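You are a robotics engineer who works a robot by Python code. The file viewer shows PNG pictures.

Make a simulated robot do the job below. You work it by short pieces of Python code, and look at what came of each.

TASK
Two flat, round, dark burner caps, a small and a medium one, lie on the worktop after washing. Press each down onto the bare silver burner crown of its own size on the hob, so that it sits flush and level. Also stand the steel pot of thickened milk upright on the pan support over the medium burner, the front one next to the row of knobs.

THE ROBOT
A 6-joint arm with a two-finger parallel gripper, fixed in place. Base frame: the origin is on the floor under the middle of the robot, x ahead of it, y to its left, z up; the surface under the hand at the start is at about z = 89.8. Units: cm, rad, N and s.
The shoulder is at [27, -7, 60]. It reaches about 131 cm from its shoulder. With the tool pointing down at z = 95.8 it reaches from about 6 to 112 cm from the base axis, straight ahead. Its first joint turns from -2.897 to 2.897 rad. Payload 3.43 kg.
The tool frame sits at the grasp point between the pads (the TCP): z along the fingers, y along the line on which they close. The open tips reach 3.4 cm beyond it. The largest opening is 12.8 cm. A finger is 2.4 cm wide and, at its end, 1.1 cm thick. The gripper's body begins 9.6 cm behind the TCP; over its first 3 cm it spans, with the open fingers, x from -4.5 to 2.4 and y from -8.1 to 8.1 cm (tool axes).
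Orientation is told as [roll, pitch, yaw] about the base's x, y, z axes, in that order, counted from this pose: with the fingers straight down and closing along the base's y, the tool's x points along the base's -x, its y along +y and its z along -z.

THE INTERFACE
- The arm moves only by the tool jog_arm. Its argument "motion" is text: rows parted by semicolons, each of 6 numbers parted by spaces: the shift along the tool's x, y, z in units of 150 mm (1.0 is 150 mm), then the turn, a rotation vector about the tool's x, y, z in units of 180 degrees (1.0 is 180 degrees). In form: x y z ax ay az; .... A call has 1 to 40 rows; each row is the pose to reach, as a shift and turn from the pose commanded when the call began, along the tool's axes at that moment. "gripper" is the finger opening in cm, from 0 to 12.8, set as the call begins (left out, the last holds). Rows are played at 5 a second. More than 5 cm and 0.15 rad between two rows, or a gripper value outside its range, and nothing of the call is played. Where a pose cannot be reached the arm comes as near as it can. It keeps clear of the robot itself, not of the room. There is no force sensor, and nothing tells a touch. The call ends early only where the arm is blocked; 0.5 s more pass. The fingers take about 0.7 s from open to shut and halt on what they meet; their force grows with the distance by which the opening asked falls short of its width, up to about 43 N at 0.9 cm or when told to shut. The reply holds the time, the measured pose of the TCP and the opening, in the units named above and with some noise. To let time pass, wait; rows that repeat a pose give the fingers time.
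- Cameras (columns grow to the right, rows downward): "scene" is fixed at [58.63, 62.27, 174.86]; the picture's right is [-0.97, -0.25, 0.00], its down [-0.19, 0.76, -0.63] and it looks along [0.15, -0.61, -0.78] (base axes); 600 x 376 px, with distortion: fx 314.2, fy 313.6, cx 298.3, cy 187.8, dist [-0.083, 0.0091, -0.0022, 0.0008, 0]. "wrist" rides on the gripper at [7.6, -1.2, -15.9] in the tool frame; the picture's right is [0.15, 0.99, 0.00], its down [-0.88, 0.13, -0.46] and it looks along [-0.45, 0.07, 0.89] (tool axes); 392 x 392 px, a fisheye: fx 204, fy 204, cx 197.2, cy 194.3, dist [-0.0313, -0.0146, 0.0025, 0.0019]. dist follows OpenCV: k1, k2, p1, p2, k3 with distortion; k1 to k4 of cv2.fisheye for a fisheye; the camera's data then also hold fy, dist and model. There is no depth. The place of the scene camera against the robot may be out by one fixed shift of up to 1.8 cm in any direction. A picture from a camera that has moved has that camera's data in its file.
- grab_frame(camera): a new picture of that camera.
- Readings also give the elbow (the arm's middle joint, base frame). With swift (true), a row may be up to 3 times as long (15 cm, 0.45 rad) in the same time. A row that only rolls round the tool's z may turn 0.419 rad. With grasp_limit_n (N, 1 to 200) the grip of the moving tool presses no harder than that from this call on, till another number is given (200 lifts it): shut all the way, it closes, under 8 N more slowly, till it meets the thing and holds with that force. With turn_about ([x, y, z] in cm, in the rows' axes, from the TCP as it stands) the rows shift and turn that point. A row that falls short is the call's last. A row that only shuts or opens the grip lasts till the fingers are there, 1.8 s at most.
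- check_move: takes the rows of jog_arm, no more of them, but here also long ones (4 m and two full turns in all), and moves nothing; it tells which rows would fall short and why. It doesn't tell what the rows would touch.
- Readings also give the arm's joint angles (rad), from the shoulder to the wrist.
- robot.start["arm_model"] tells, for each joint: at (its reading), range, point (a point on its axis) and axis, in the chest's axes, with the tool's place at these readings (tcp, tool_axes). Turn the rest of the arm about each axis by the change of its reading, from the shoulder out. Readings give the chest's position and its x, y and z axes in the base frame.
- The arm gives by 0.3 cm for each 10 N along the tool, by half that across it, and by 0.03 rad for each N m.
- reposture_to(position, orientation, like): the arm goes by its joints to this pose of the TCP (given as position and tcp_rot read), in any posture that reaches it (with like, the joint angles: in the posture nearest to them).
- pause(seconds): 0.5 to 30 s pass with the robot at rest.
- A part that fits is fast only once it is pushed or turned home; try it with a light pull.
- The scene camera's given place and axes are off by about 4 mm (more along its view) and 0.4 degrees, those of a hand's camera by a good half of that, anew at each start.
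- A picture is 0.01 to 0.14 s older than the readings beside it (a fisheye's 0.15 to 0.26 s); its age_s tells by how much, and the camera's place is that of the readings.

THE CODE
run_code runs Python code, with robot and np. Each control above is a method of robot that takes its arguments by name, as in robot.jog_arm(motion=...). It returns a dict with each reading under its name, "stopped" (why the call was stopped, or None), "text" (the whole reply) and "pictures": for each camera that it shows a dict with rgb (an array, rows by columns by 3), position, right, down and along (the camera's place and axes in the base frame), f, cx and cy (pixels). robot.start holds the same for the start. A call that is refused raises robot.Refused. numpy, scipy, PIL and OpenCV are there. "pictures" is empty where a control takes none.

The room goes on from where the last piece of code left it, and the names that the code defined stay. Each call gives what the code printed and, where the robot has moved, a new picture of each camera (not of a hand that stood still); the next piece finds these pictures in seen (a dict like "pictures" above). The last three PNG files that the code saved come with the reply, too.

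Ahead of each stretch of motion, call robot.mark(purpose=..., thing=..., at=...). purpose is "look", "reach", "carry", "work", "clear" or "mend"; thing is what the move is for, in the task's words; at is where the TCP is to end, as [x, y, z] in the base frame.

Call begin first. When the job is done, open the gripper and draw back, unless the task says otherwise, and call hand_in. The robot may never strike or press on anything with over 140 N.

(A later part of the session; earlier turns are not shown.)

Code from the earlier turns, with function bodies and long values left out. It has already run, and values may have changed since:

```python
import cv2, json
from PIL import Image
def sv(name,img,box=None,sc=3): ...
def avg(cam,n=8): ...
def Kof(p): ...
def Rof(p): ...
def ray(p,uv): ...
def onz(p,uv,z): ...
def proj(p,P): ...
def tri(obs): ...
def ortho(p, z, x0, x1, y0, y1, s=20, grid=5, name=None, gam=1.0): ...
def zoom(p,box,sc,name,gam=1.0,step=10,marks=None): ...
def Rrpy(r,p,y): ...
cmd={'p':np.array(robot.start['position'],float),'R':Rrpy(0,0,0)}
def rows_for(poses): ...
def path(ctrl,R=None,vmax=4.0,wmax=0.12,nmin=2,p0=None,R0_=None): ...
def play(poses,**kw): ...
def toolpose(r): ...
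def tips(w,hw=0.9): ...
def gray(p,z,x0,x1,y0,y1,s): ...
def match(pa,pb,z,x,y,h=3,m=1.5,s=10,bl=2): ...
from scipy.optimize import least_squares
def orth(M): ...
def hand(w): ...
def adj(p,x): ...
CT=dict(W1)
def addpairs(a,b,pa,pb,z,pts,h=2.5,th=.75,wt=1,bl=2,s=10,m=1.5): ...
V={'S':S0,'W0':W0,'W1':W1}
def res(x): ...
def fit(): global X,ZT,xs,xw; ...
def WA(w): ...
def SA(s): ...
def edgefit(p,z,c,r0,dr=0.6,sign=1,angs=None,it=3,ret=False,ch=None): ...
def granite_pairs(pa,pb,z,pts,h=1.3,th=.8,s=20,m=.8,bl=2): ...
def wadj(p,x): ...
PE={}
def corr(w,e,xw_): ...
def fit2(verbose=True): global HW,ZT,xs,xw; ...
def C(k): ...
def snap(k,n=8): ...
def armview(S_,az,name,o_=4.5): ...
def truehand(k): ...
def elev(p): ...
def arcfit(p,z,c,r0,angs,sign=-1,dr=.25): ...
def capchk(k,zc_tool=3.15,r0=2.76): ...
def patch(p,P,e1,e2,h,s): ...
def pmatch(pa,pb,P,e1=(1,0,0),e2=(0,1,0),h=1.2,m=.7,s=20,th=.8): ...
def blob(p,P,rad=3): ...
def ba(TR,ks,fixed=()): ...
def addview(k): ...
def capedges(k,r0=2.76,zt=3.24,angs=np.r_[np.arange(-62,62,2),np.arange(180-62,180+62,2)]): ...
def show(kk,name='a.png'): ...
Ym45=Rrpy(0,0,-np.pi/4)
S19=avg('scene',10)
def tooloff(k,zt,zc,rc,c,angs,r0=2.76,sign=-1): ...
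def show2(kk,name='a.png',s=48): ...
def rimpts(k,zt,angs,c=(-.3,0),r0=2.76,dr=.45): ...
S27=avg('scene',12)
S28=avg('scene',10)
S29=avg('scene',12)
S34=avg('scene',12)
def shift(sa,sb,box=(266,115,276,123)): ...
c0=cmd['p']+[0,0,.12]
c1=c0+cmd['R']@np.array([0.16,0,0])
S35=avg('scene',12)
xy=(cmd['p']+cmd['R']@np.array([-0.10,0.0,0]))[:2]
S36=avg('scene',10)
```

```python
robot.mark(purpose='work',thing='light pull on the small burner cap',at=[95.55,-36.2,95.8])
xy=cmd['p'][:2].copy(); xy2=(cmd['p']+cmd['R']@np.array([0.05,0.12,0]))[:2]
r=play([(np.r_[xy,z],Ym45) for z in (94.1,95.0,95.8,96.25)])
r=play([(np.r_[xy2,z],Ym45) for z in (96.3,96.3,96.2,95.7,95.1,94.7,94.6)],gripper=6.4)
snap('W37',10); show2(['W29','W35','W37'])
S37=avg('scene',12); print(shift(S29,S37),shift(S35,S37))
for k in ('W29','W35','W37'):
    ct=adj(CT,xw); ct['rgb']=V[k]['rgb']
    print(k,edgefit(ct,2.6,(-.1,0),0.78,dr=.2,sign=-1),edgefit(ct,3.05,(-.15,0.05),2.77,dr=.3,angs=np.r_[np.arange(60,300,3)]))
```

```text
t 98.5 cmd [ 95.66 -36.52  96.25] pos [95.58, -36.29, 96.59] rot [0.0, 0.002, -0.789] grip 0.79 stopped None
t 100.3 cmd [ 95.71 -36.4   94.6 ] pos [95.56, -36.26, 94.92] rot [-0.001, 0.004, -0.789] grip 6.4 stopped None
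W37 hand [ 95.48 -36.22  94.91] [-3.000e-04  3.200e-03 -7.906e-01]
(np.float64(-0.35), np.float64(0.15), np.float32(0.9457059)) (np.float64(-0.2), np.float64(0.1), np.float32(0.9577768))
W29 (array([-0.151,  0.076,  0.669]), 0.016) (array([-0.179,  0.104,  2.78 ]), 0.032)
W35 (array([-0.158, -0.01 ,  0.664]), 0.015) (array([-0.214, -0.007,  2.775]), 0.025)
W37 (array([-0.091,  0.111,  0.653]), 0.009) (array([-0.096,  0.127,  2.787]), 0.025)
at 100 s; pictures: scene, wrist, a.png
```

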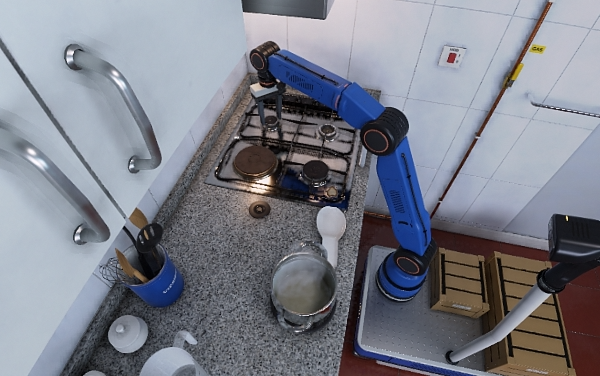

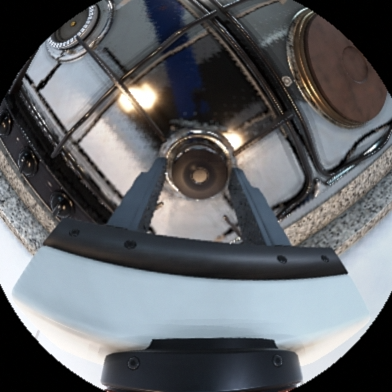

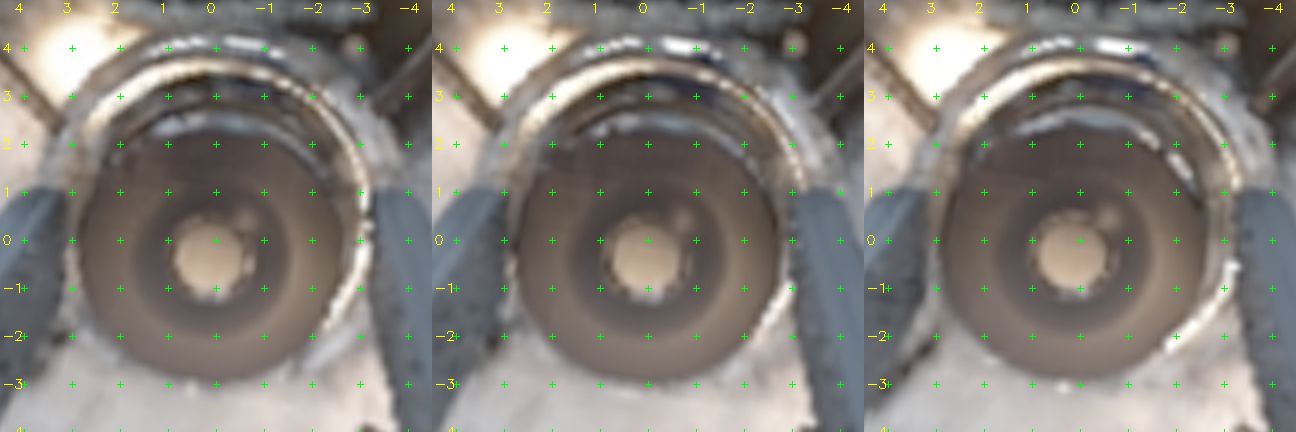

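```python
c0=cmd['p']+cmd['R']@np.array([0,0.08,0])
r=play([(c0,Ym45)]*4,gripper=5.4,grasp_limit_n=1)
snap('W38',8)
r=play([(c0+[0,0,dz],Ym45) for dz in (.1,.25,.45,.65,.75)])
snap('W39',10); show2(['W37','W38','W39'])
S39=avg('scene',12); print(shift(S37,S39))
Image.fromarray(np.hstack([zoom(s_,(255,105,287,137),20,'b.png',.7,0) for s_ in (S37,S39)])).save('b.png')
```

```text
t 102.7 cmd [ 95.76 -36.34  94.6 ] pos [95.63, -36.1, 94.98] rot [0.003, 0.003, -0.789] grip 5.5 stopped None
W38 hand [ 95.57 -36.22  94.91] [ 3.500e-03 -1.000e-04 -7.933e-01]
t 104.1 cmd [ 95.76 -36.34  95.35] pos [95.7, -36.14, 95.61] rot [-0.001, 0.002, -0.79] grip 5.54 stopped None
W39 hand [ 95.81 -36.25  95.64] [ 1.800e-03  6.000e-04 -7.922e-01]
(np.float64(-0.1), np.float64(-0.9), np.float32(0.652851))
at 104 s; pictures: scene, wrist, a.png, b.png
```

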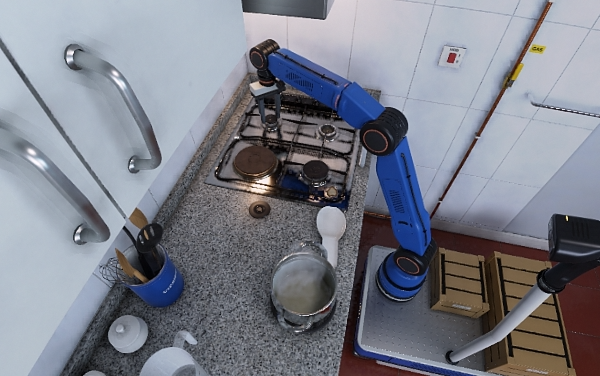

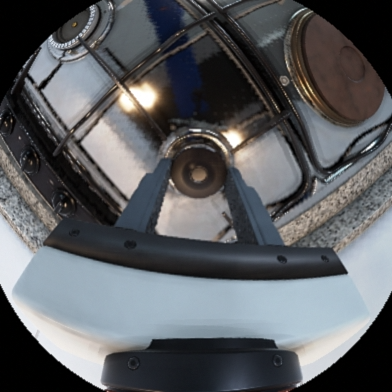

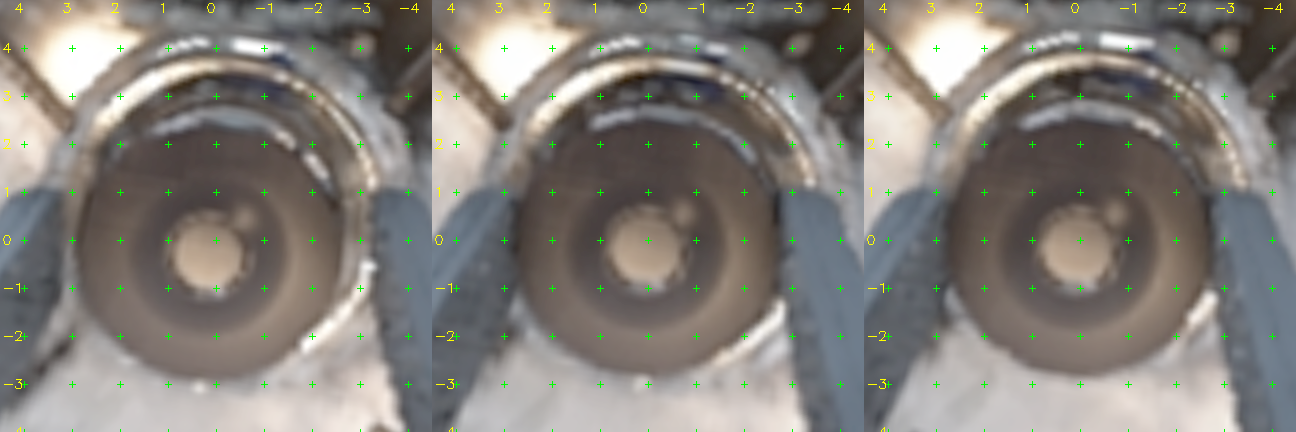

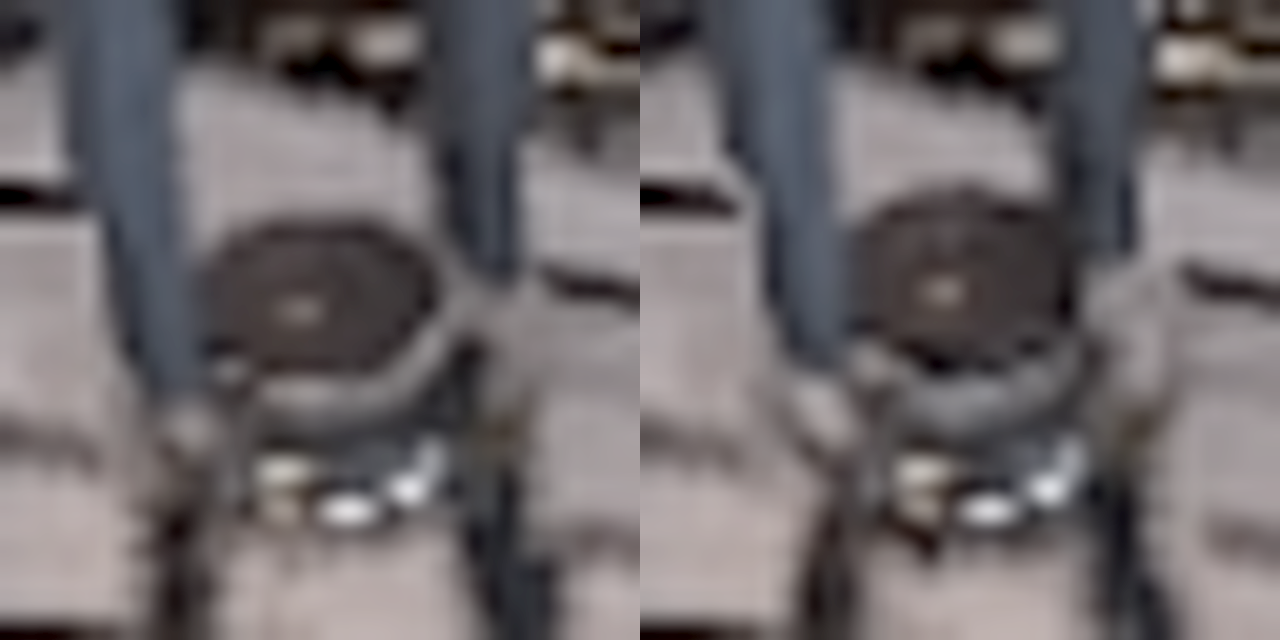

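```python
def boss(k,zt=2.6,r0=.67,c=(-.1,0)):
    ct=adj(CT,xw); ct['rgb']=V[k]['rgb']; return edgefit(ct,zt,c,r0,dr=.2,sign=-1)[0]
b=boss('W39'); print(b)
xy=(np.array([95.59,-36.45,0])+Ym45@np.array([-0.158-b[0]-0.02,-0.01-b[1],0]))[:2]; print(xy)
robot.mark(purpose='work',thing='small burner cap onto the small crown',at=[95.53,-36.3,94.85])
c0=cmd['p'].copy()
ps=[(np.r_[c0[:2]+(xy-c0[:2])*a,z],Ym45) for a,z in [(0,95.6),(.2,96.8),(.5,98.8),(.8,100.6),(1,101.6),(1,101.6),(1,100.4),(1,98.4),(1,96.5),(1,95.3),(1,94.7),(1,94.3),(1,94.0),(1,93.8),(1,93.75),(1,93.75),(1,93.75)]]
r=play(ps,gripper=0,grasp_limit_n=35)
snap('W40',10); print(boss('W40')); show2(['W35','W39','W40'])
```

```text
[0.032 0.007 0.669]
[ 95.72647161 -36.61051324]
t 107.6 cmd [ 95.73 -36.61  93.75] pos [95.61, -36.42, 95.01] rot [-0.004, -0.002, -0.789] grip 5.43 stopped None
W40 hand [ 95.54 -36.49  94.92] [-0.0044 -0.0027 -0.7921]
[-0.068  0.046  0.672]
at 108 s; pictures: scene, wrist, a.png
```

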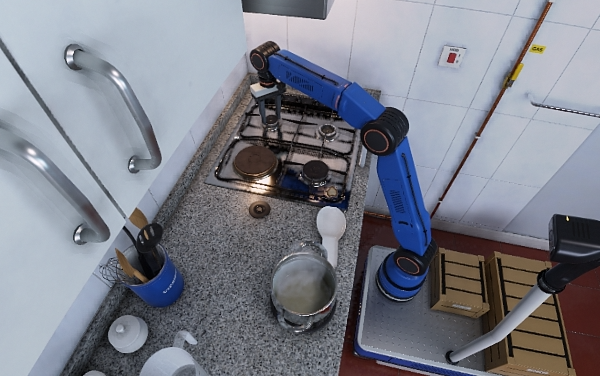

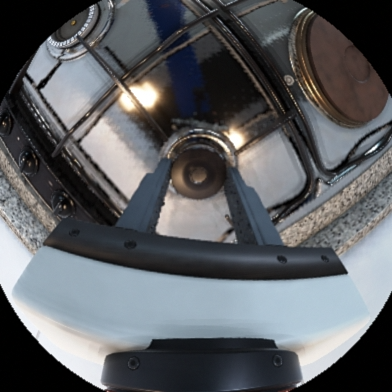

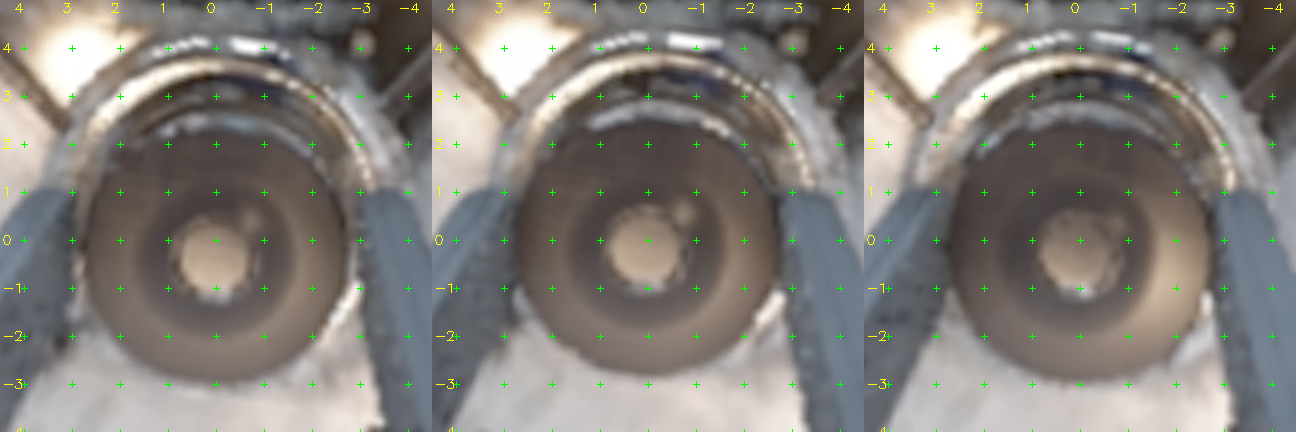

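```python
kk=['W19','W20','W21','W22','W24','W25','W26','W27','W28','W29','W30','W32','W33','W34','W35','W36','W37','W38','W39','W40']
for k in kk: PE[k]=np.zeros(6)
cand=[((x,y,ZT),(1,0,0),(0,1,0),1) for x in np.arange(76,100,2) for y in (-61,)]+[((111.6,y,ZT),(1,0,0),(0,1,0),1) for y in np.arange(-32,-8,2)]
cand+=[((113.7,y,92.5),(0,0,1),(0,1,0),0) for y in np.arange(-32,-10,3)]
ref=C('W29')
for uv,z in [((286,79),90.5),((358,62),92.3),((185,135),90.0)][:2]:
    cand.append((tuple(onz(ref,uv,z)),(1,0,0),(0,1,0),0))
TR2=[]
for P,e1,e2,pl in cand:
    o={'W29':proj(ref,P)[0]}
    for k in kk:
        if k!='W29':
            m_=pmatch(ref,C(k),P,e1,e2,th=.8,h=1.0,m=.6)
            if m_ is not None:o[k]=m_
    if len(o)>=10: TR2.append((np.array(P),o,pl))
print(len(TR2),[t[0].round(0).tolist() for t in TR2])
TR2.append((np.array([71.8,-36.3,90.6]),{k:blob(C(k),[71.8,-36.3,90.6],4) for k in kk+['W0']},2))
zoom(V['W29'],(0,0,392,260),3.5,'a.png',.8,20,marks=[t[1]['W29'] for t in TR2])
```

```text
24 [[78.0, -61.0, 90.0], [80.0, -61.0, 90.0], [82.0, -61.0, 90.0], [84.0, -61.0, 90.0], [86.0, -61.0, 90.0], [88.0, -61.0, 90.0], [94.0, -61.0, 90.0], [96.0, -61.0, 90.0], [112.0, -30.0, 90.0], [112.0, -28.0, 90.0], [112.0, -26.0, 90.0], [112.0, -24.0, 90.0], [112.0, -22.0, 90.0], [112.0, -20.0, 90.0], [112.0, -18.0, 90.0], [112.0, -16.0, 90.0], [112.0, -14.0, 90.0], [112.0, -12.0, 90.0], [114.0, -29.0, 92.0], [114.0, -26.0, 92.0], [114.0, -23.0, 92.0], [114.0, -20.0, 92.0], [114.0, -17.0, 92.0], [93.0, -23.0, 90.0]]
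at 108 s; pictures: a.png
```

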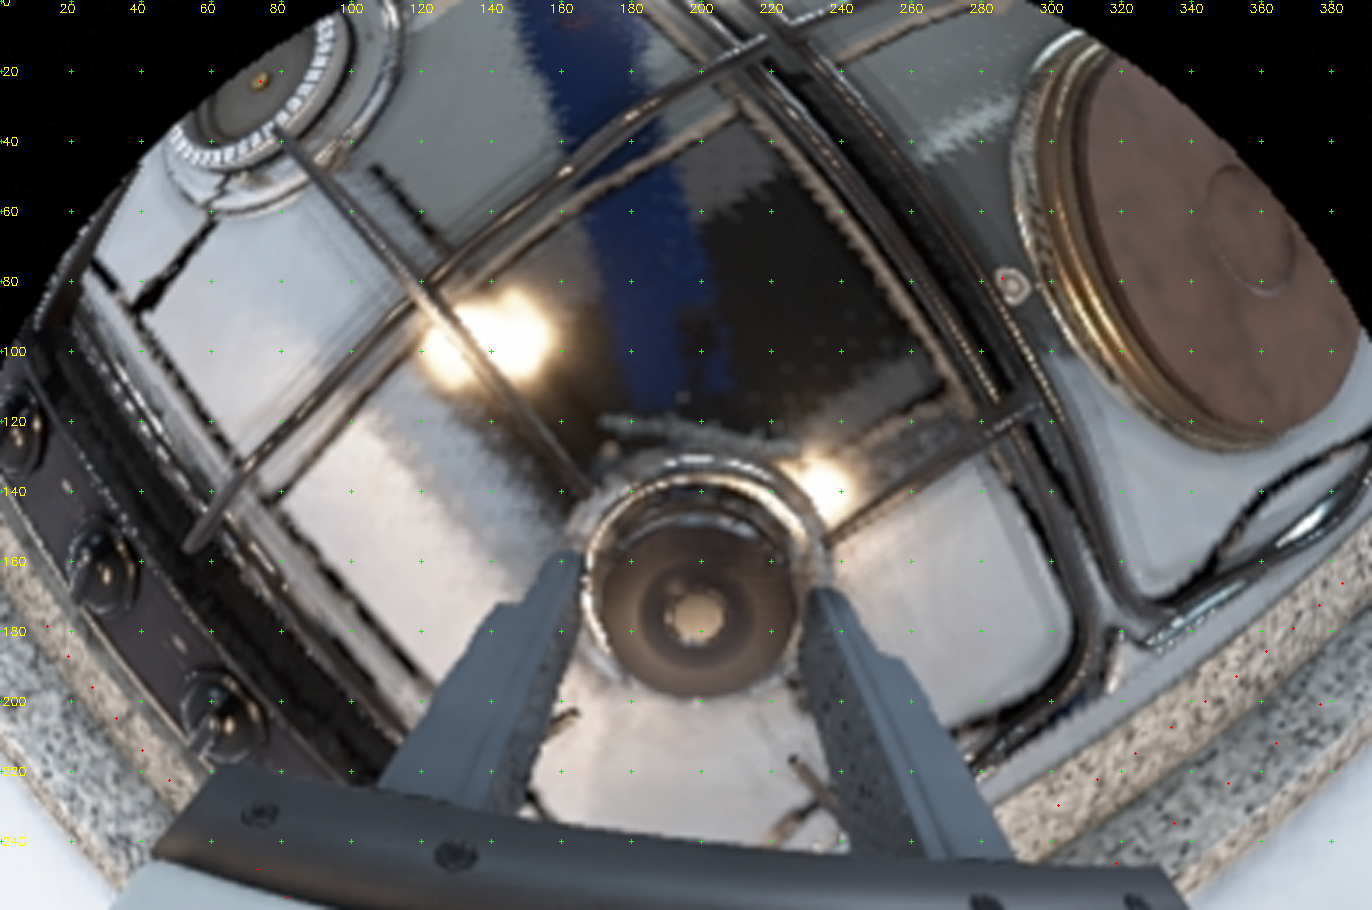

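```python
TR2=[t for t in TR2 if not (t[0][1]==-61 and t[0][0]>89)]
PP2=ba(TR2,kk,('W0',))
for k in kk:
    p,R=truehand(k); s=''
    if k not in('W28','W36'):
        b=boss(k); 
        if k in ('W21','W25','W32','W39'): B=p+R@np.r_[b[:2],2.6]
        else: B=onz(C(k),proj(adj(CT,xw),np.r_[b[:2],2.6]),92.35)
        s='boss tool %s world %s'%(b,B.round(2))
    print(k,p.round(2),s)
for k in ('W21','W25','W32'):
    print(k,arcfit(C(k),91.6,(95.5,-36.3),2.62,np.arange(130,200,1.5),dr=.35))
print(arcfit(C('W32'),91.6,(95.55,-36.35),1.93,np.arange(110,190,1.5),sign=1,dr=.3))
show2(['W38','W40'],s=75)
```

```text
W19 [ 0.001 -0.056 -0.047  0.001  0.    -0.002] true [ 95.78 -36.28  95.15] [ 0.002 -0.    -0.79 ] [0.03 0.03 0.03]
W20 [ 0.037  0.116  0.01   0.001 -0.001 -0.002] true [ 95.67 -36.44  94.93] [-0.002  0.001 -0.79 ] [0.03 0.03 0.03]
W21 [-0.032 -0.008 -0.126  0.001 -0.     0.   ] true [ 95.42 -36.3   98.26] [-0.001 -0.001 -0.79 ] [0.04 0.04 0.04]
W22 [-0.091 -0.047  0.1   -0.002  0.    -0.   ] true [ 95.42 -36.3   94.74] [ 0.005 -0.004 -0.79 ] [0.03 0.03 0.03]
W24 [ 0.05  -0.048 -0.019 -0.001 -0.001 -0.002] true [ 95.44 -36.39  94.64] [ 0.002 -0.005 -0.79 ] [0.03 0.03 0.03]
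W25 [ 0.052 -0.007 -0.071  0.    -0.001 -0.002] true [ 95.41 -36.39  96.14] [ 0.002 -0.004 -0.79 ] [0.03 0.03 0.04]
W26 [ 0.013  0.03   0.235  0.    -0.     0.   ] true [ 95.44 -36.28  94.95] [ 0.001 -0.005 -0.79 ] [0.03 0.03 0.03]
W27 [-0.    -0.027 -0.11   0.    -0.    -0.001] true [ 95.41 -36.21  94.72] [ 0.002 -0.004 -0.79 ] [0.03 0.03 0.03]
W28 [-0.014 -0.025 -0.009 -0.     0.    -0.   ] true [ 95.34 -36.38  95.84] [ 0.003 -0.005 -0.79 ] [0.03 0.03 0.04]
W29 [-0.016  0.156  0.093 -0.     0.002 -0.002] true [ 95.41 -36.32  95.04] [-0.003 -0.003 -0.79 ] [0.03 0.03 0.03]
W30 [ 0.025 -0.029  0.027 -0.001 -0.001  0.   ] true [ 95.41 -36.31  94.93] [ 0.004 -0.    -0.791] [0.03 0.03 0.03]
W32 [-0.022  0.023 -0.282  0.002 -0.001  0.001] true [ 95.46 -36.33 101.3 ] [ 0.005  0.001 -0.791] [0.04 0.04 0.04]
W33 [-0.011  0.072  0.032 -0.     0.001 -0.002] true [ 95.57 -36.4   95.07] [ 0.004  0.002 -0.791] [0.03 0.03 0.03]
W34 [-0.097 -0.038 -0.082 -0.     0.001 -0.   ] true [ 95.59 -36.38  94.76] [-0.    -0.005 -0.791] [0.03 0.03 0.03]
W35 [-0.012  0.006  0.03   0.001 -0.001 -0.   ] true [ 95.52 -36.25  94.95] [-0.001 -0.    -0.791] [0.03 0.03 0.03]
W36 [-0.013  0.086  0.005  0.001  0.001 -0.001] true [ 95.39 -36.34  95.84] [ 0.006 -0.01  -0.791] [0.03 0.03 0.04]
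W37 [ 0.09   0.016  0.161  0.001 -0.001 -0.   ] true [ 95.57 -36.21  95.07] [ 0.001  0.004 -0.791] [0.03 0.03 0.03]
W38 [ 0.106  0.063  0.035 -0.001  0.     0.002] true [ 95.67 -36.15  94.95] [ 0.003 -0.    -0.791] [0.03 0.03 0.03]
W39 [-0.156  0.078 -0.044  0.     0.001  0.001] true [ 95.65 -36.17  95.59] [ 0.001  0.001 -0.791] [0.03 0.03 0.04]
W40 [-0.002  0.134  0.053 -0.    -0.001 -0.   ] true [ 95.54 -36.35  94.97] [-0.004 -0.004 -0.792] [0.03 0.03 0.03]
med res 0.11199279524049643
W19 [ 95.78 -36.28  95.15] boss tool [-0.042 -0.257  0.66 ] world [ 95.69 -36.54  92.35]
W20 [ 95.67 -36.44  94.93] boss tool [-0.079 -0.007  0.661] world [ 95.71 -36.49  92.35]
W21 [ 95.42 -36.3   98.26] boss tool [-0.054 -0.006  0.67 ] world [ 95.45 -36.35  95.66]
W22 [ 95.42 -36.3   94.74] boss tool [-0.096  0.035  0.763] world [ 95.46 -36.29  92.35]
W24 [ 95.44 -36.39  94.64] boss tool [-0.18   0.035  0.76 ] world [ 95.5  -36.43  92.35]
W25 [ 95.41 -36.39  96.14] boss tool [-0.185  0.029  0.76 ] world [ 95.58 -36.5   93.54]
W26 [ 95.44 -36.28  94.95] boss tool [-0.182  0.027  0.764] world [ 95.59 -36.39  92.35]
W27 [ 95.41 -36.21  94.72] boss tool [-0.295 -0.02   0.673] world [ 95.54 -36.39  92.35]
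W28 [ 95.34 -36.38  95.84] 
W29 [ 95.41 -36.32  95.04] boss tool [-0.151  0.077  0.669] world [ 95.6  -36.41  92.35]
W30 [ 95.41 -36.31  94.93] boss tool [-0.123 -0.005  0.655] world [ 95.5  -36.39  92.35]
W32 [ 95.46 -36.33 101.3 ] boss tool [-0.098 -0.007  0.662] world [ 95.53 -36.39  98.7 ]
W33 [ 95.57 -36.4   95.07] boss tool [-0.126 -0.005  0.655] world [ 95.69 -36.51  92.35]
W34 [ 95.59 -36.38  94.76] boss tool [-0.177  0.025  0.669] world [ 95.68 -36.46  92.35]
W35 [ 95.52 -36.25  94.95] boss tool [-0.159 -0.011  0.663] world [ 95.62 -36.38  92.35]
W36 [ 95.39 -36.34  95.84] 
W37 [ 95.57 -36.21  95.07] boss tool [-0.091  0.11   0.653] world [ 95.75 -36.21  92.35]
W38 [ 95.67 -36.15  94.95] boss tool [ 0.027 -0.004  0.665] world [ 95.66 -36.13  92.35]
W39 [ 95.65 -36.17  95.59] boss tool [0.032 0.007 0.669] world [ 95.63 -36.14  92.99]
W40 [ 95.54 -36.35  94.97] boss tool [-0.068  0.046  0.672] world [ 95.63 -36.39  92.35]
W21 (array([ 95.536, -36.433]), np.float64(0.016))
W25 (array([ 95.49 , -36.427]), np.float64(0.014))
W32 (array([ 95.477, -36.409]), np.float64(0.023))
(array([ 95.569, -36.406]), np.float64(0.027))
at 108 s; pictures: a.png
```

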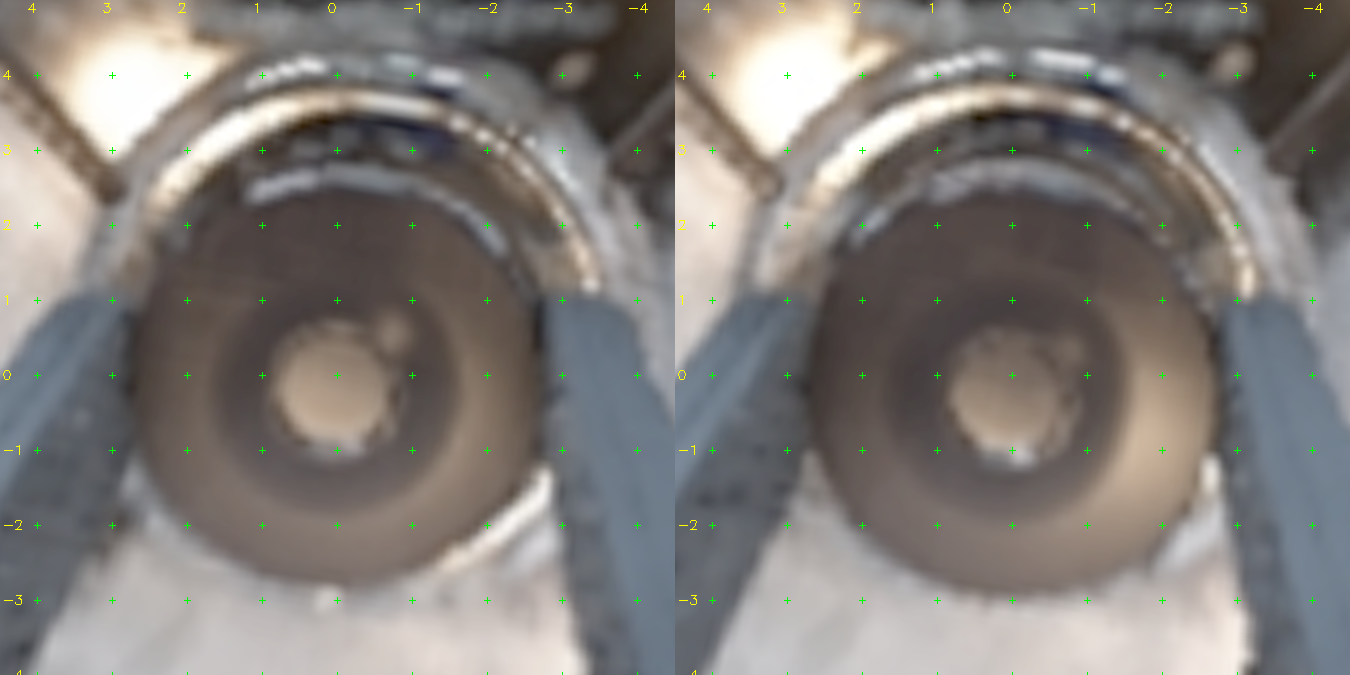

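```python
S40=avg('scene',20)
Image.fromarray(np.hstack([zoom(s_,(259,108,283,132),20,'b.png',.6,4) for s_ in (S35,S40,S29)])).save('b.png')
a=zoom(V['W38'],(160,135,240,210),9,'a.png',.55,0); b=zoom(avg('wrist',20),(160,135,240,210),9,'a.png',.55,0)
Image.fromarray(np.hstack([a,b])).save('a.png')
```

```text
at 108 s; pictures: b.png, a.png
```

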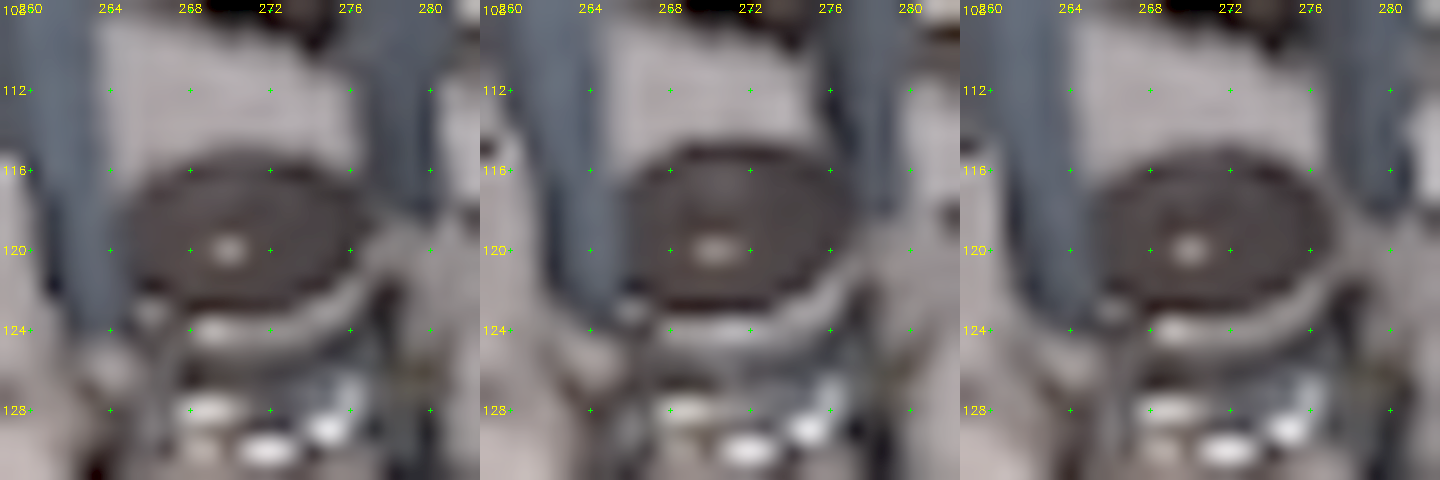

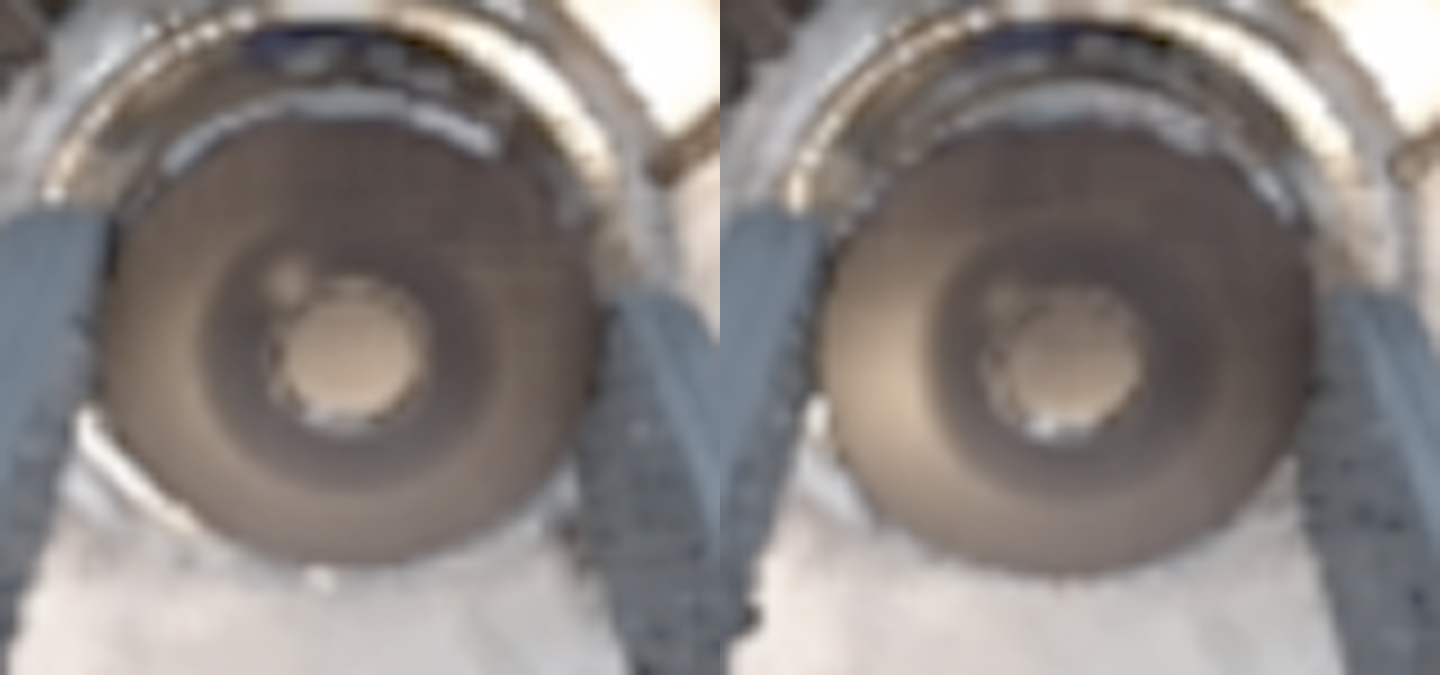

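```python
robot.mark(purpose='mend',thing='small burner cap',at=[95.55,-36.35,95.1])
xy=cmd['p'][:2].copy()
r=play([(np.r_[xy,z],Ym45) for z in (94.2,94.55,94.65)])
snap('W41',8)
r=play([(np.r_[xy,94.7],Ym45)],gripper=6.4)
snap('W42',10); show2(['W40','W41','W42']); print(boss('W41'),boss('W42'))
S42=avg('scene',16)
Image.fromarray(np.hstack([zoom(s_,(259,108,283,132),20,'b.png',.6,4) for s_ in (S40,S42,S35)])).save('b.png')
```

```text
t 108.4 cmd [ 95.73 -36.61  94.65] pos [95.66, -36.44, 95.03] rot [0.0, 0.003, -0.79] grip 5.43 stopped None
W41 hand [ 95.56 -36.43  95.06] [ 0.0017  0.0017 -0.7927]
t 109.5 cmd [ 95.73 -36.61  94.7 ] pos [95.57, -36.54, 95.01] rot [0.0, 0.005, -0.79] grip 6.45 stopped None
W42 hand [ 95.59 -36.43  94.97] [ 5.000e-04  3.000e-03 -7.902e-01]
[-0.068  0.041  0.674] [-0.018  0.01   0.678]
at 110 s; pictures: scene, wrist, a.png, b.png
```

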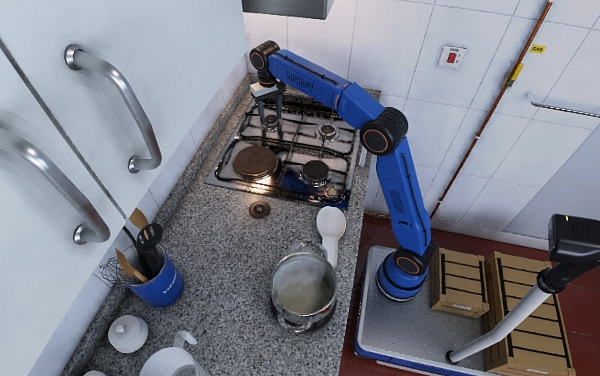

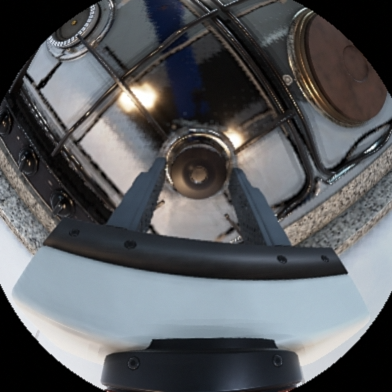

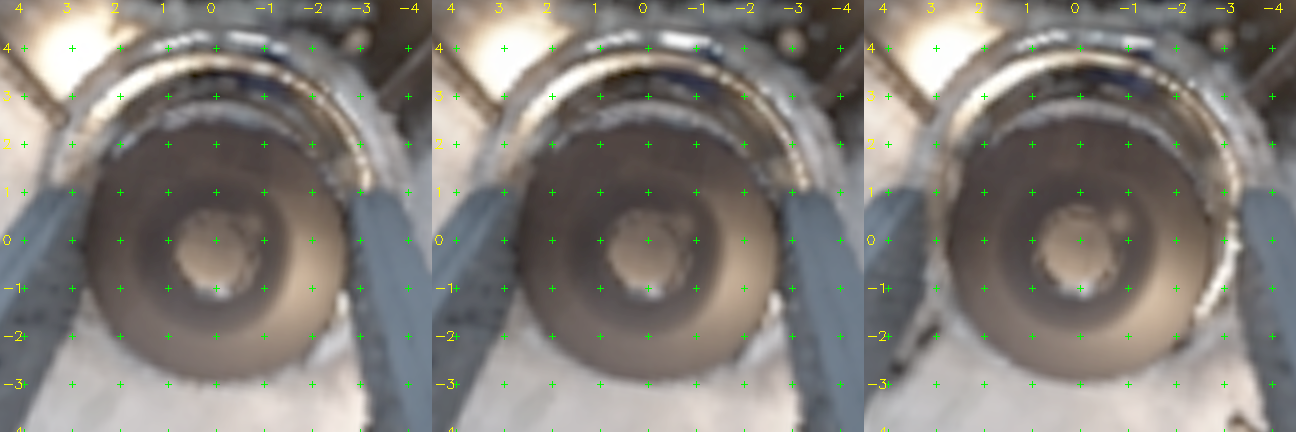

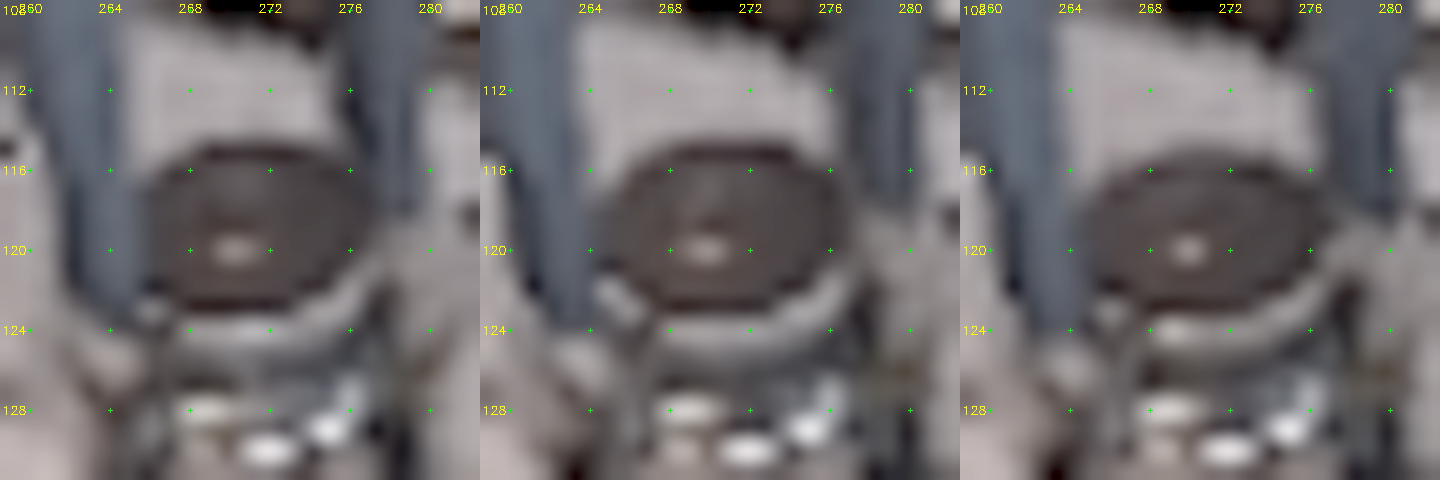

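```python
c0=cmd['p']+cmd['R']@np.array([0.05,0.17,-0.05])
r=play([(c0,Ym45)]*4,gripper=5.6,grasp_limit_n=3)
snap('W43',10); show2(['W35','W42','W43']); print(boss('W43'))
S43=avg('scene',16)
Image.fromarray(np.hstack([zoom(s_,(259,108,283,132),20,'b.png',.6,4) for s_ in (S42,S43,S35)])).save('b.png')
def addview2(k):
    for P,(P0,o,pl) in zip(PP2,TR2):
        if pl==2: o[k]=blob(C(k),P,4); continue
        e1,e2=((0,0,1),(0,1,0)) if P0[0]>113 else ((1,0,0),(0,1,0))
        m_=pmatch(C('W29'),C(k),P,e1,e2,th=.8,h=1.0,m=.6)
        if m_ is not None:o[k]=m_
def loc(k):
    addview2(k); idx=[i for i,t in enumerate(TR2) if k in t[1]]
    f=lambda x:np.r_[((proj(corr(V[k],x,xw),PP2[idx])-np.array([TR2[i][1][k] for i in idx]))/.2).ravel(),x/[.12,.12,.12,.006,.006,.004]]
    PE[k]=least_squares(f,np.zeros(6),loss='soft_l1').x; p,R=truehand(k); b=boss(k)
    B=onz(C(k),proj(adj(CT,xw),np.r_[b[:2],2.6]),92.35); d=B[:2]-[95.52,-36.42]
    print(k,len(idx),'hand',p.round(2),'boss',b,B.round(2),'a,b',round((d[1]-d[0])*.707,2),round((d[0]+d[1])*.707,2))
for k in ('W41','W42','W43'): loc(k)
```

```text
t 110.9 cmd [ 95.81 -36.45  94.75] pos [95.66, -36.34, 95.11] rot [-0.006, 0.005, -0.786] grip 5.66 stopped None
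W43 hand [ 95.71 -36.2   95.15] [-0.0026  0.0014 -0.7842]
[0.03  0.064 0.651]
W41 23 hand [ 95.61 -36.37  94.98] boss [-0.068  0.041  0.674] [ 95.69 -36.39  92.35] a,b -0.1 0.14
W42 22 hand [ 95.63 -36.4   95.08] boss [-0.018  0.01   0.678] [ 95.69 -36.42  92.35] a,b -0.12 0.11
W43 23 hand [ 95.68 -36.26  95.11] boss [0.03  0.064 0.651] [ 95.75 -36.23  92.35] a,b -0.03 0.3
at 111 s; pictures: scene, wrist, a.png, b.png
```

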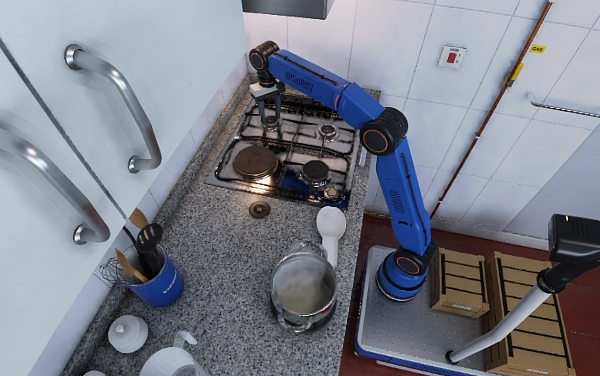

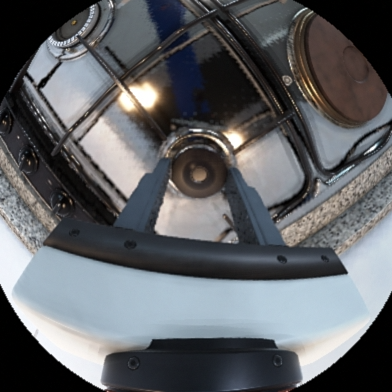

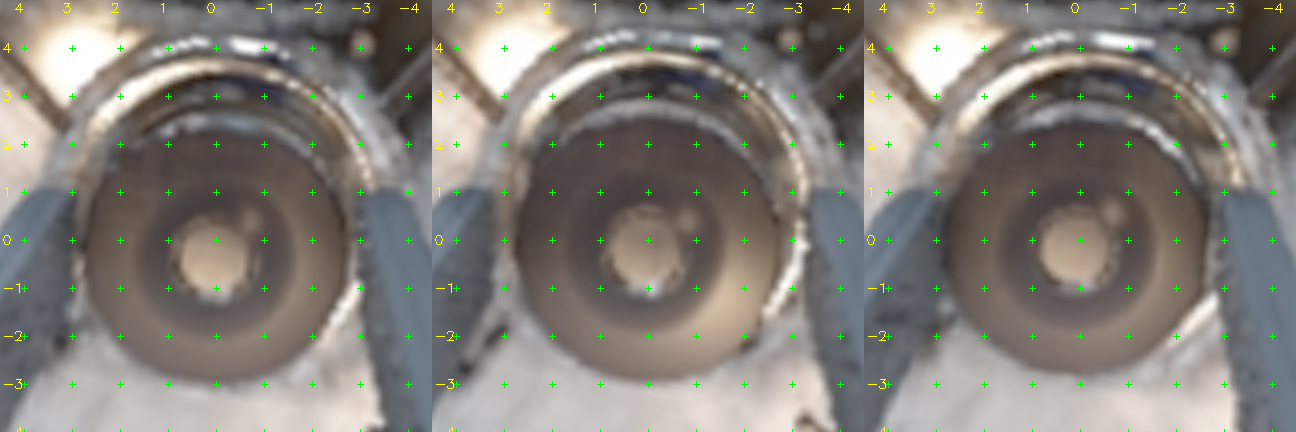

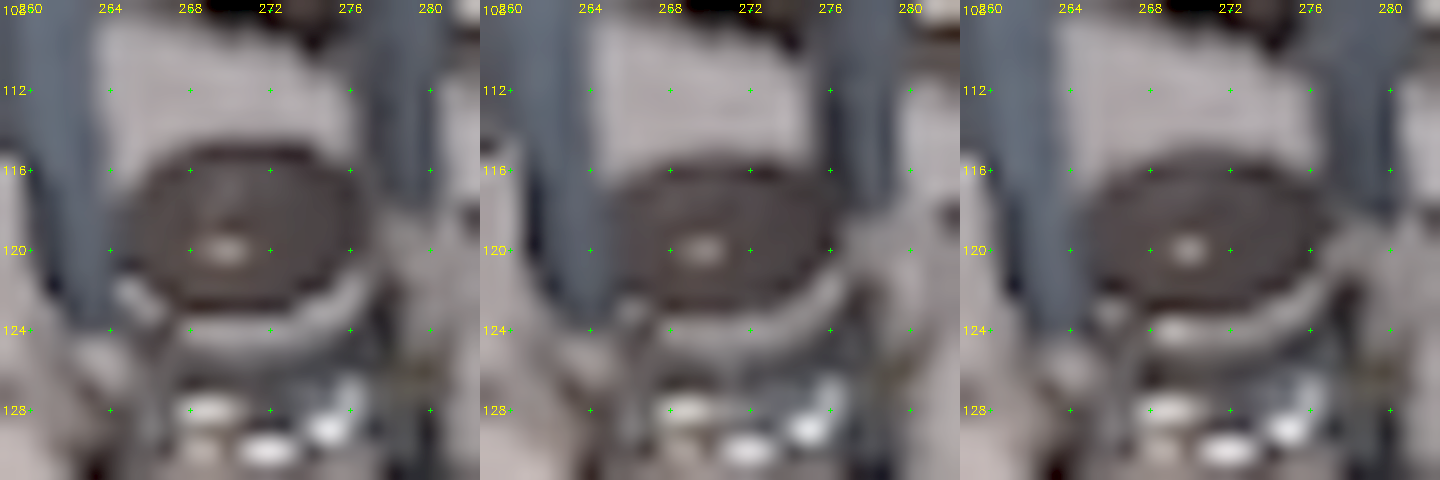

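```python
robot.mark(purpose='work',thing='small burner cap onto the small crown',at=[95.68,-36.26,95.05])
c0=cmd['p']+[0,0,-0.04]
r=play([(c0,Ym45)],gripper=0,grasp_limit_n=30)
snap('W44',8); loc('W44')
xy=c0[:2]
r=play([(np.r_[xy,z],Ym45) for z in (95.2,96.5,98.2,99.4,99.4,98.2,96.7,95.7,95.2,94.9,94.65,94.45,94.3,94.3)])
snap('W45',10); loc('W45'); show2(['W43','W44','W45'])
S45=avg('scene',16)
Image.fromarray(np.hstack([zoom(s_,(259,108,283,132),20,'b.png',.6,4) for s_ in (S43,S45)])).save('b.png')
```

```text
t 112.1 cmd [ 95.81 -36.45  94.71] pos [95.64, -36.29, 95.12] rot [0.002, 0.003, -0.785] grip 5.43 stopped None
W44 hand [ 95.68 -36.16  95.09] [ 0.0034  0.0011 -0.785 ]
W44 23 hand [ 95.66 -36.22  95.08] boss [ 0.008 -0.018  0.652] [ 95.69 -36.25  92.35] a,b 0.0 0.24
t 115.0 cmd [ 95.81 -36.45  94.3 ] pos [95.6, -36.27, 95.0] rot [0.002, 0.001, -0.785] grip 5.43 stopped None
W45 hand [ 95.75 -36.16  95.09] [ 0.0012 -0.0009 -0.785 ]
W45 23 hand [ 95.68 -36.18  95.07] boss [ 0.005 -0.017  0.65 ] [ 95.71 -36.21  92.35] a,b 0.02 0.28
at 115 s; pictures: scene, wrist, a.png, b.png
```

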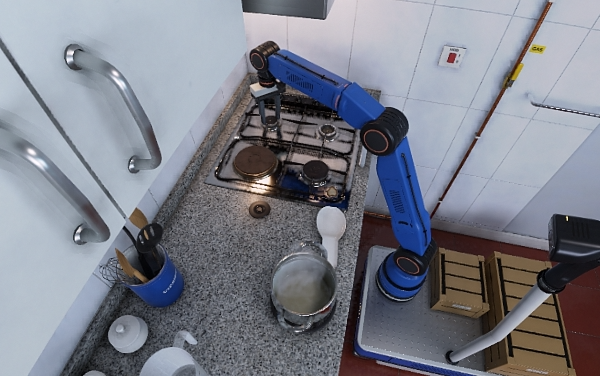

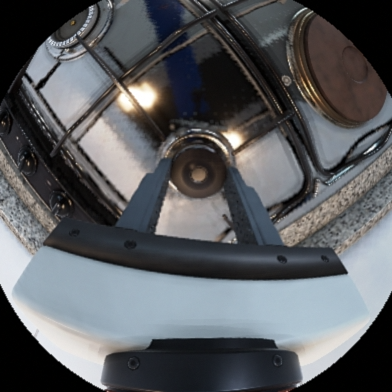

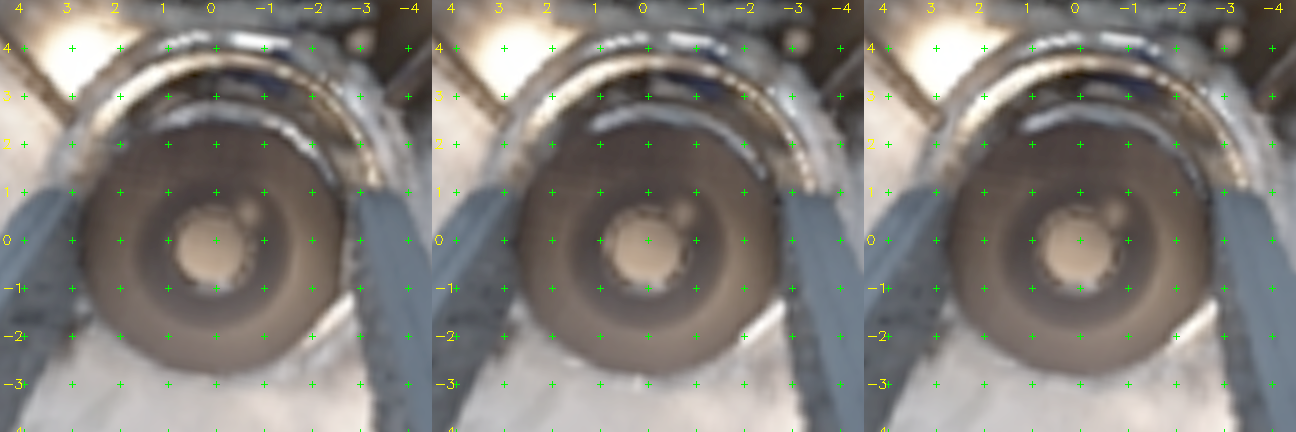

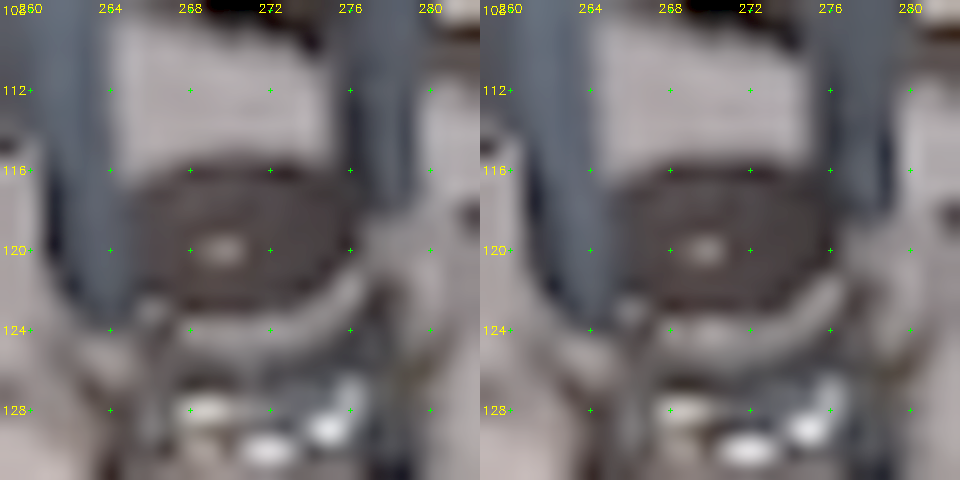

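```python
r=play([(np.r_[xy,z],Ym45) for z in (94.1,93.9,93.8,93.8,93.8)])
snap('W46',8); loc('W46')
r=play([(np.r_[xy,z],Ym45) for z in (94.2,94.55,94.68)])
robot.mark(purpose='work',thing='light pull on the small burner cap',at=[95.68,-36.2,95.8])
r=play([(np.r_[xy,z],Ym45) for z in (94.68,94.68,94.68,94.8,95.0,95.2,95.4)],gripper=5.35,grasp_limit_n=1.5)
snap('W47',10); loc('W47'); show2(['W45','W46','W47'])
S47=avg('scene',16)
Image.fromarray(np.hstack([zoom(s_,(259,108,283,132),20,'b.png',.6,4) for s_ in (S45,S47)])).save('b.png')
```

```text
t 116.1 cmd [ 95.81 -36.45  93.8 ] pos [95.57, -36.26, 94.98] rot [0.007, -0.006, -0.784] grip 5.43 stopped None
W46 hand [ 95.65 -36.18  95.03] [ 0.0041 -0.0072 -0.7852]
W46 23 hand [ 95.64 -36.16  95.05] boss [-0.014 -0.009  0.657] [ 95.7  -36.21  92.35] a,b 0.03 0.28
t 116.9 cmd [ 95.81 -36.45  94.68] pos [95.59, -36.41, 95.11] rot [0.003, 0.0, -0.784] grip 5.43 stopped None
t 118.8 cmd [ 95.81 -36.45  95.4 ] pos [95.82, -36.33, 95.69] rot [-0.003, -0.002, -0.784] grip 5.49 stopped None
W47 hand [ 95.74 -36.31  95.71] [-0.0036 -0.005  -0.7872]
W47 22 hand [ 95.71 -36.25  95.71] boss [-0.01  -0.011  0.654] [ 95.96 -36.46  92.35] a,b -0.34 0.29
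at 119 s; pictures: scene, wrist, a.png, b.png
```

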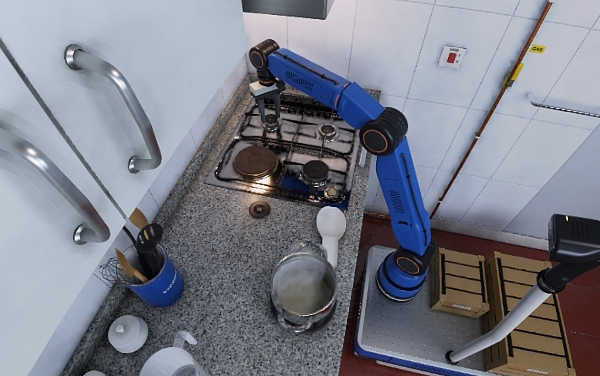

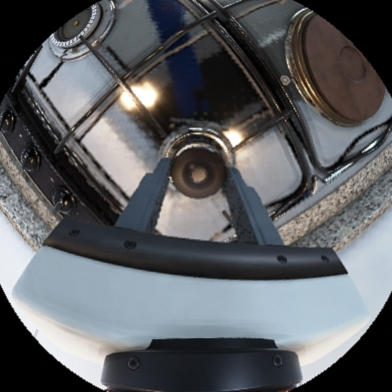

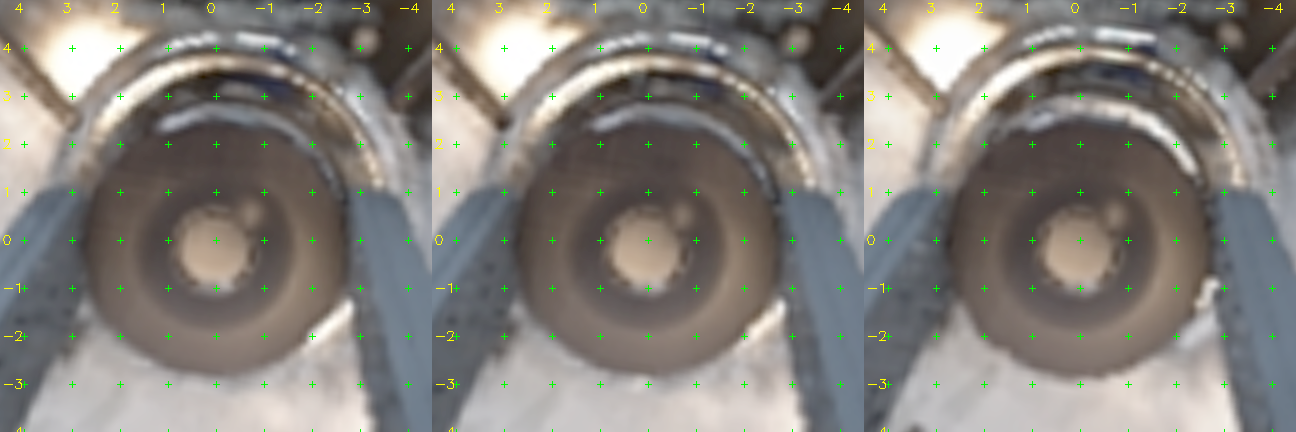

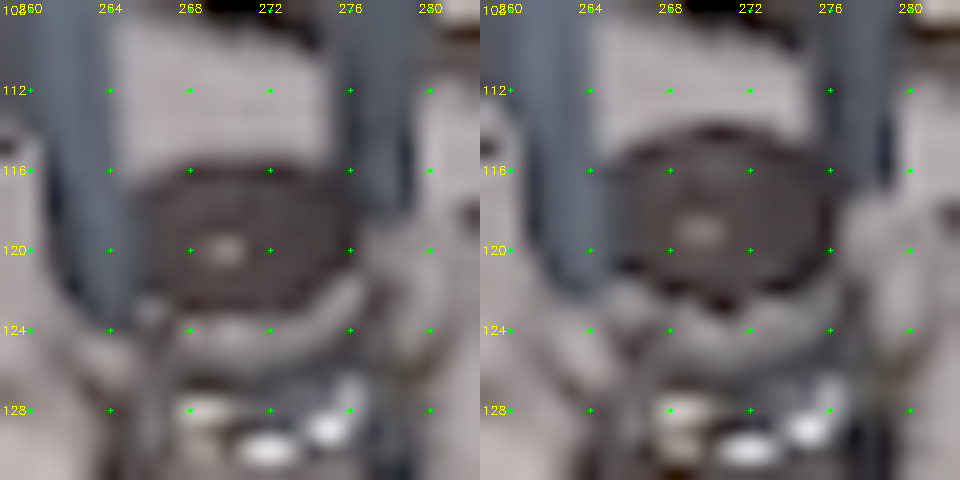

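```python
robot.mark(purpose='work',thing='small burner cap onto the small crown',at=[95.62,-36.28,95.05])
c0=cmd['p'].copy(); xy=(c0+cmd['R']@np.array([-0.03,-0.10,0]))[:2]
ps=[(np.r_[c0[:2]+(xy-c0[:2])*a,z],Ym45) for a,z in [(0,95.7),(.3,97.0),(.7,98.8),(1,100.2),(1,100.2),(1,98.8),(1,97.0),(1,95.9),(1,95.3),(1,94.95),(1,94.65),(1,94.35),(1,94.05),(1,93.85),(1,93.85),(1,93.85)]]
r=play(ps,gripper=0,grasp_limit_n=30)
snap('W48',10); loc('W48'); show2(['W46','W48'],s=65)
```

```text
t 122.1 cmd [ 95.76 -36.55  93.85] pos [95.48, -36.48, 95.05] rot [-0.005, -0.005, -0.785] grip 5.45 stopped None
W48 hand [ 95.51 -36.25  95.17] [-0.0024 -0.007  -0.7868]
W48 23 hand [ 95.58 -36.32  95.1 ] boss [-0.042  0.006  0.681] [ 95.67 -36.4   92.35] a,b -0.09 0.12
at 122 s; pictures: scene, wrist, a.png
```

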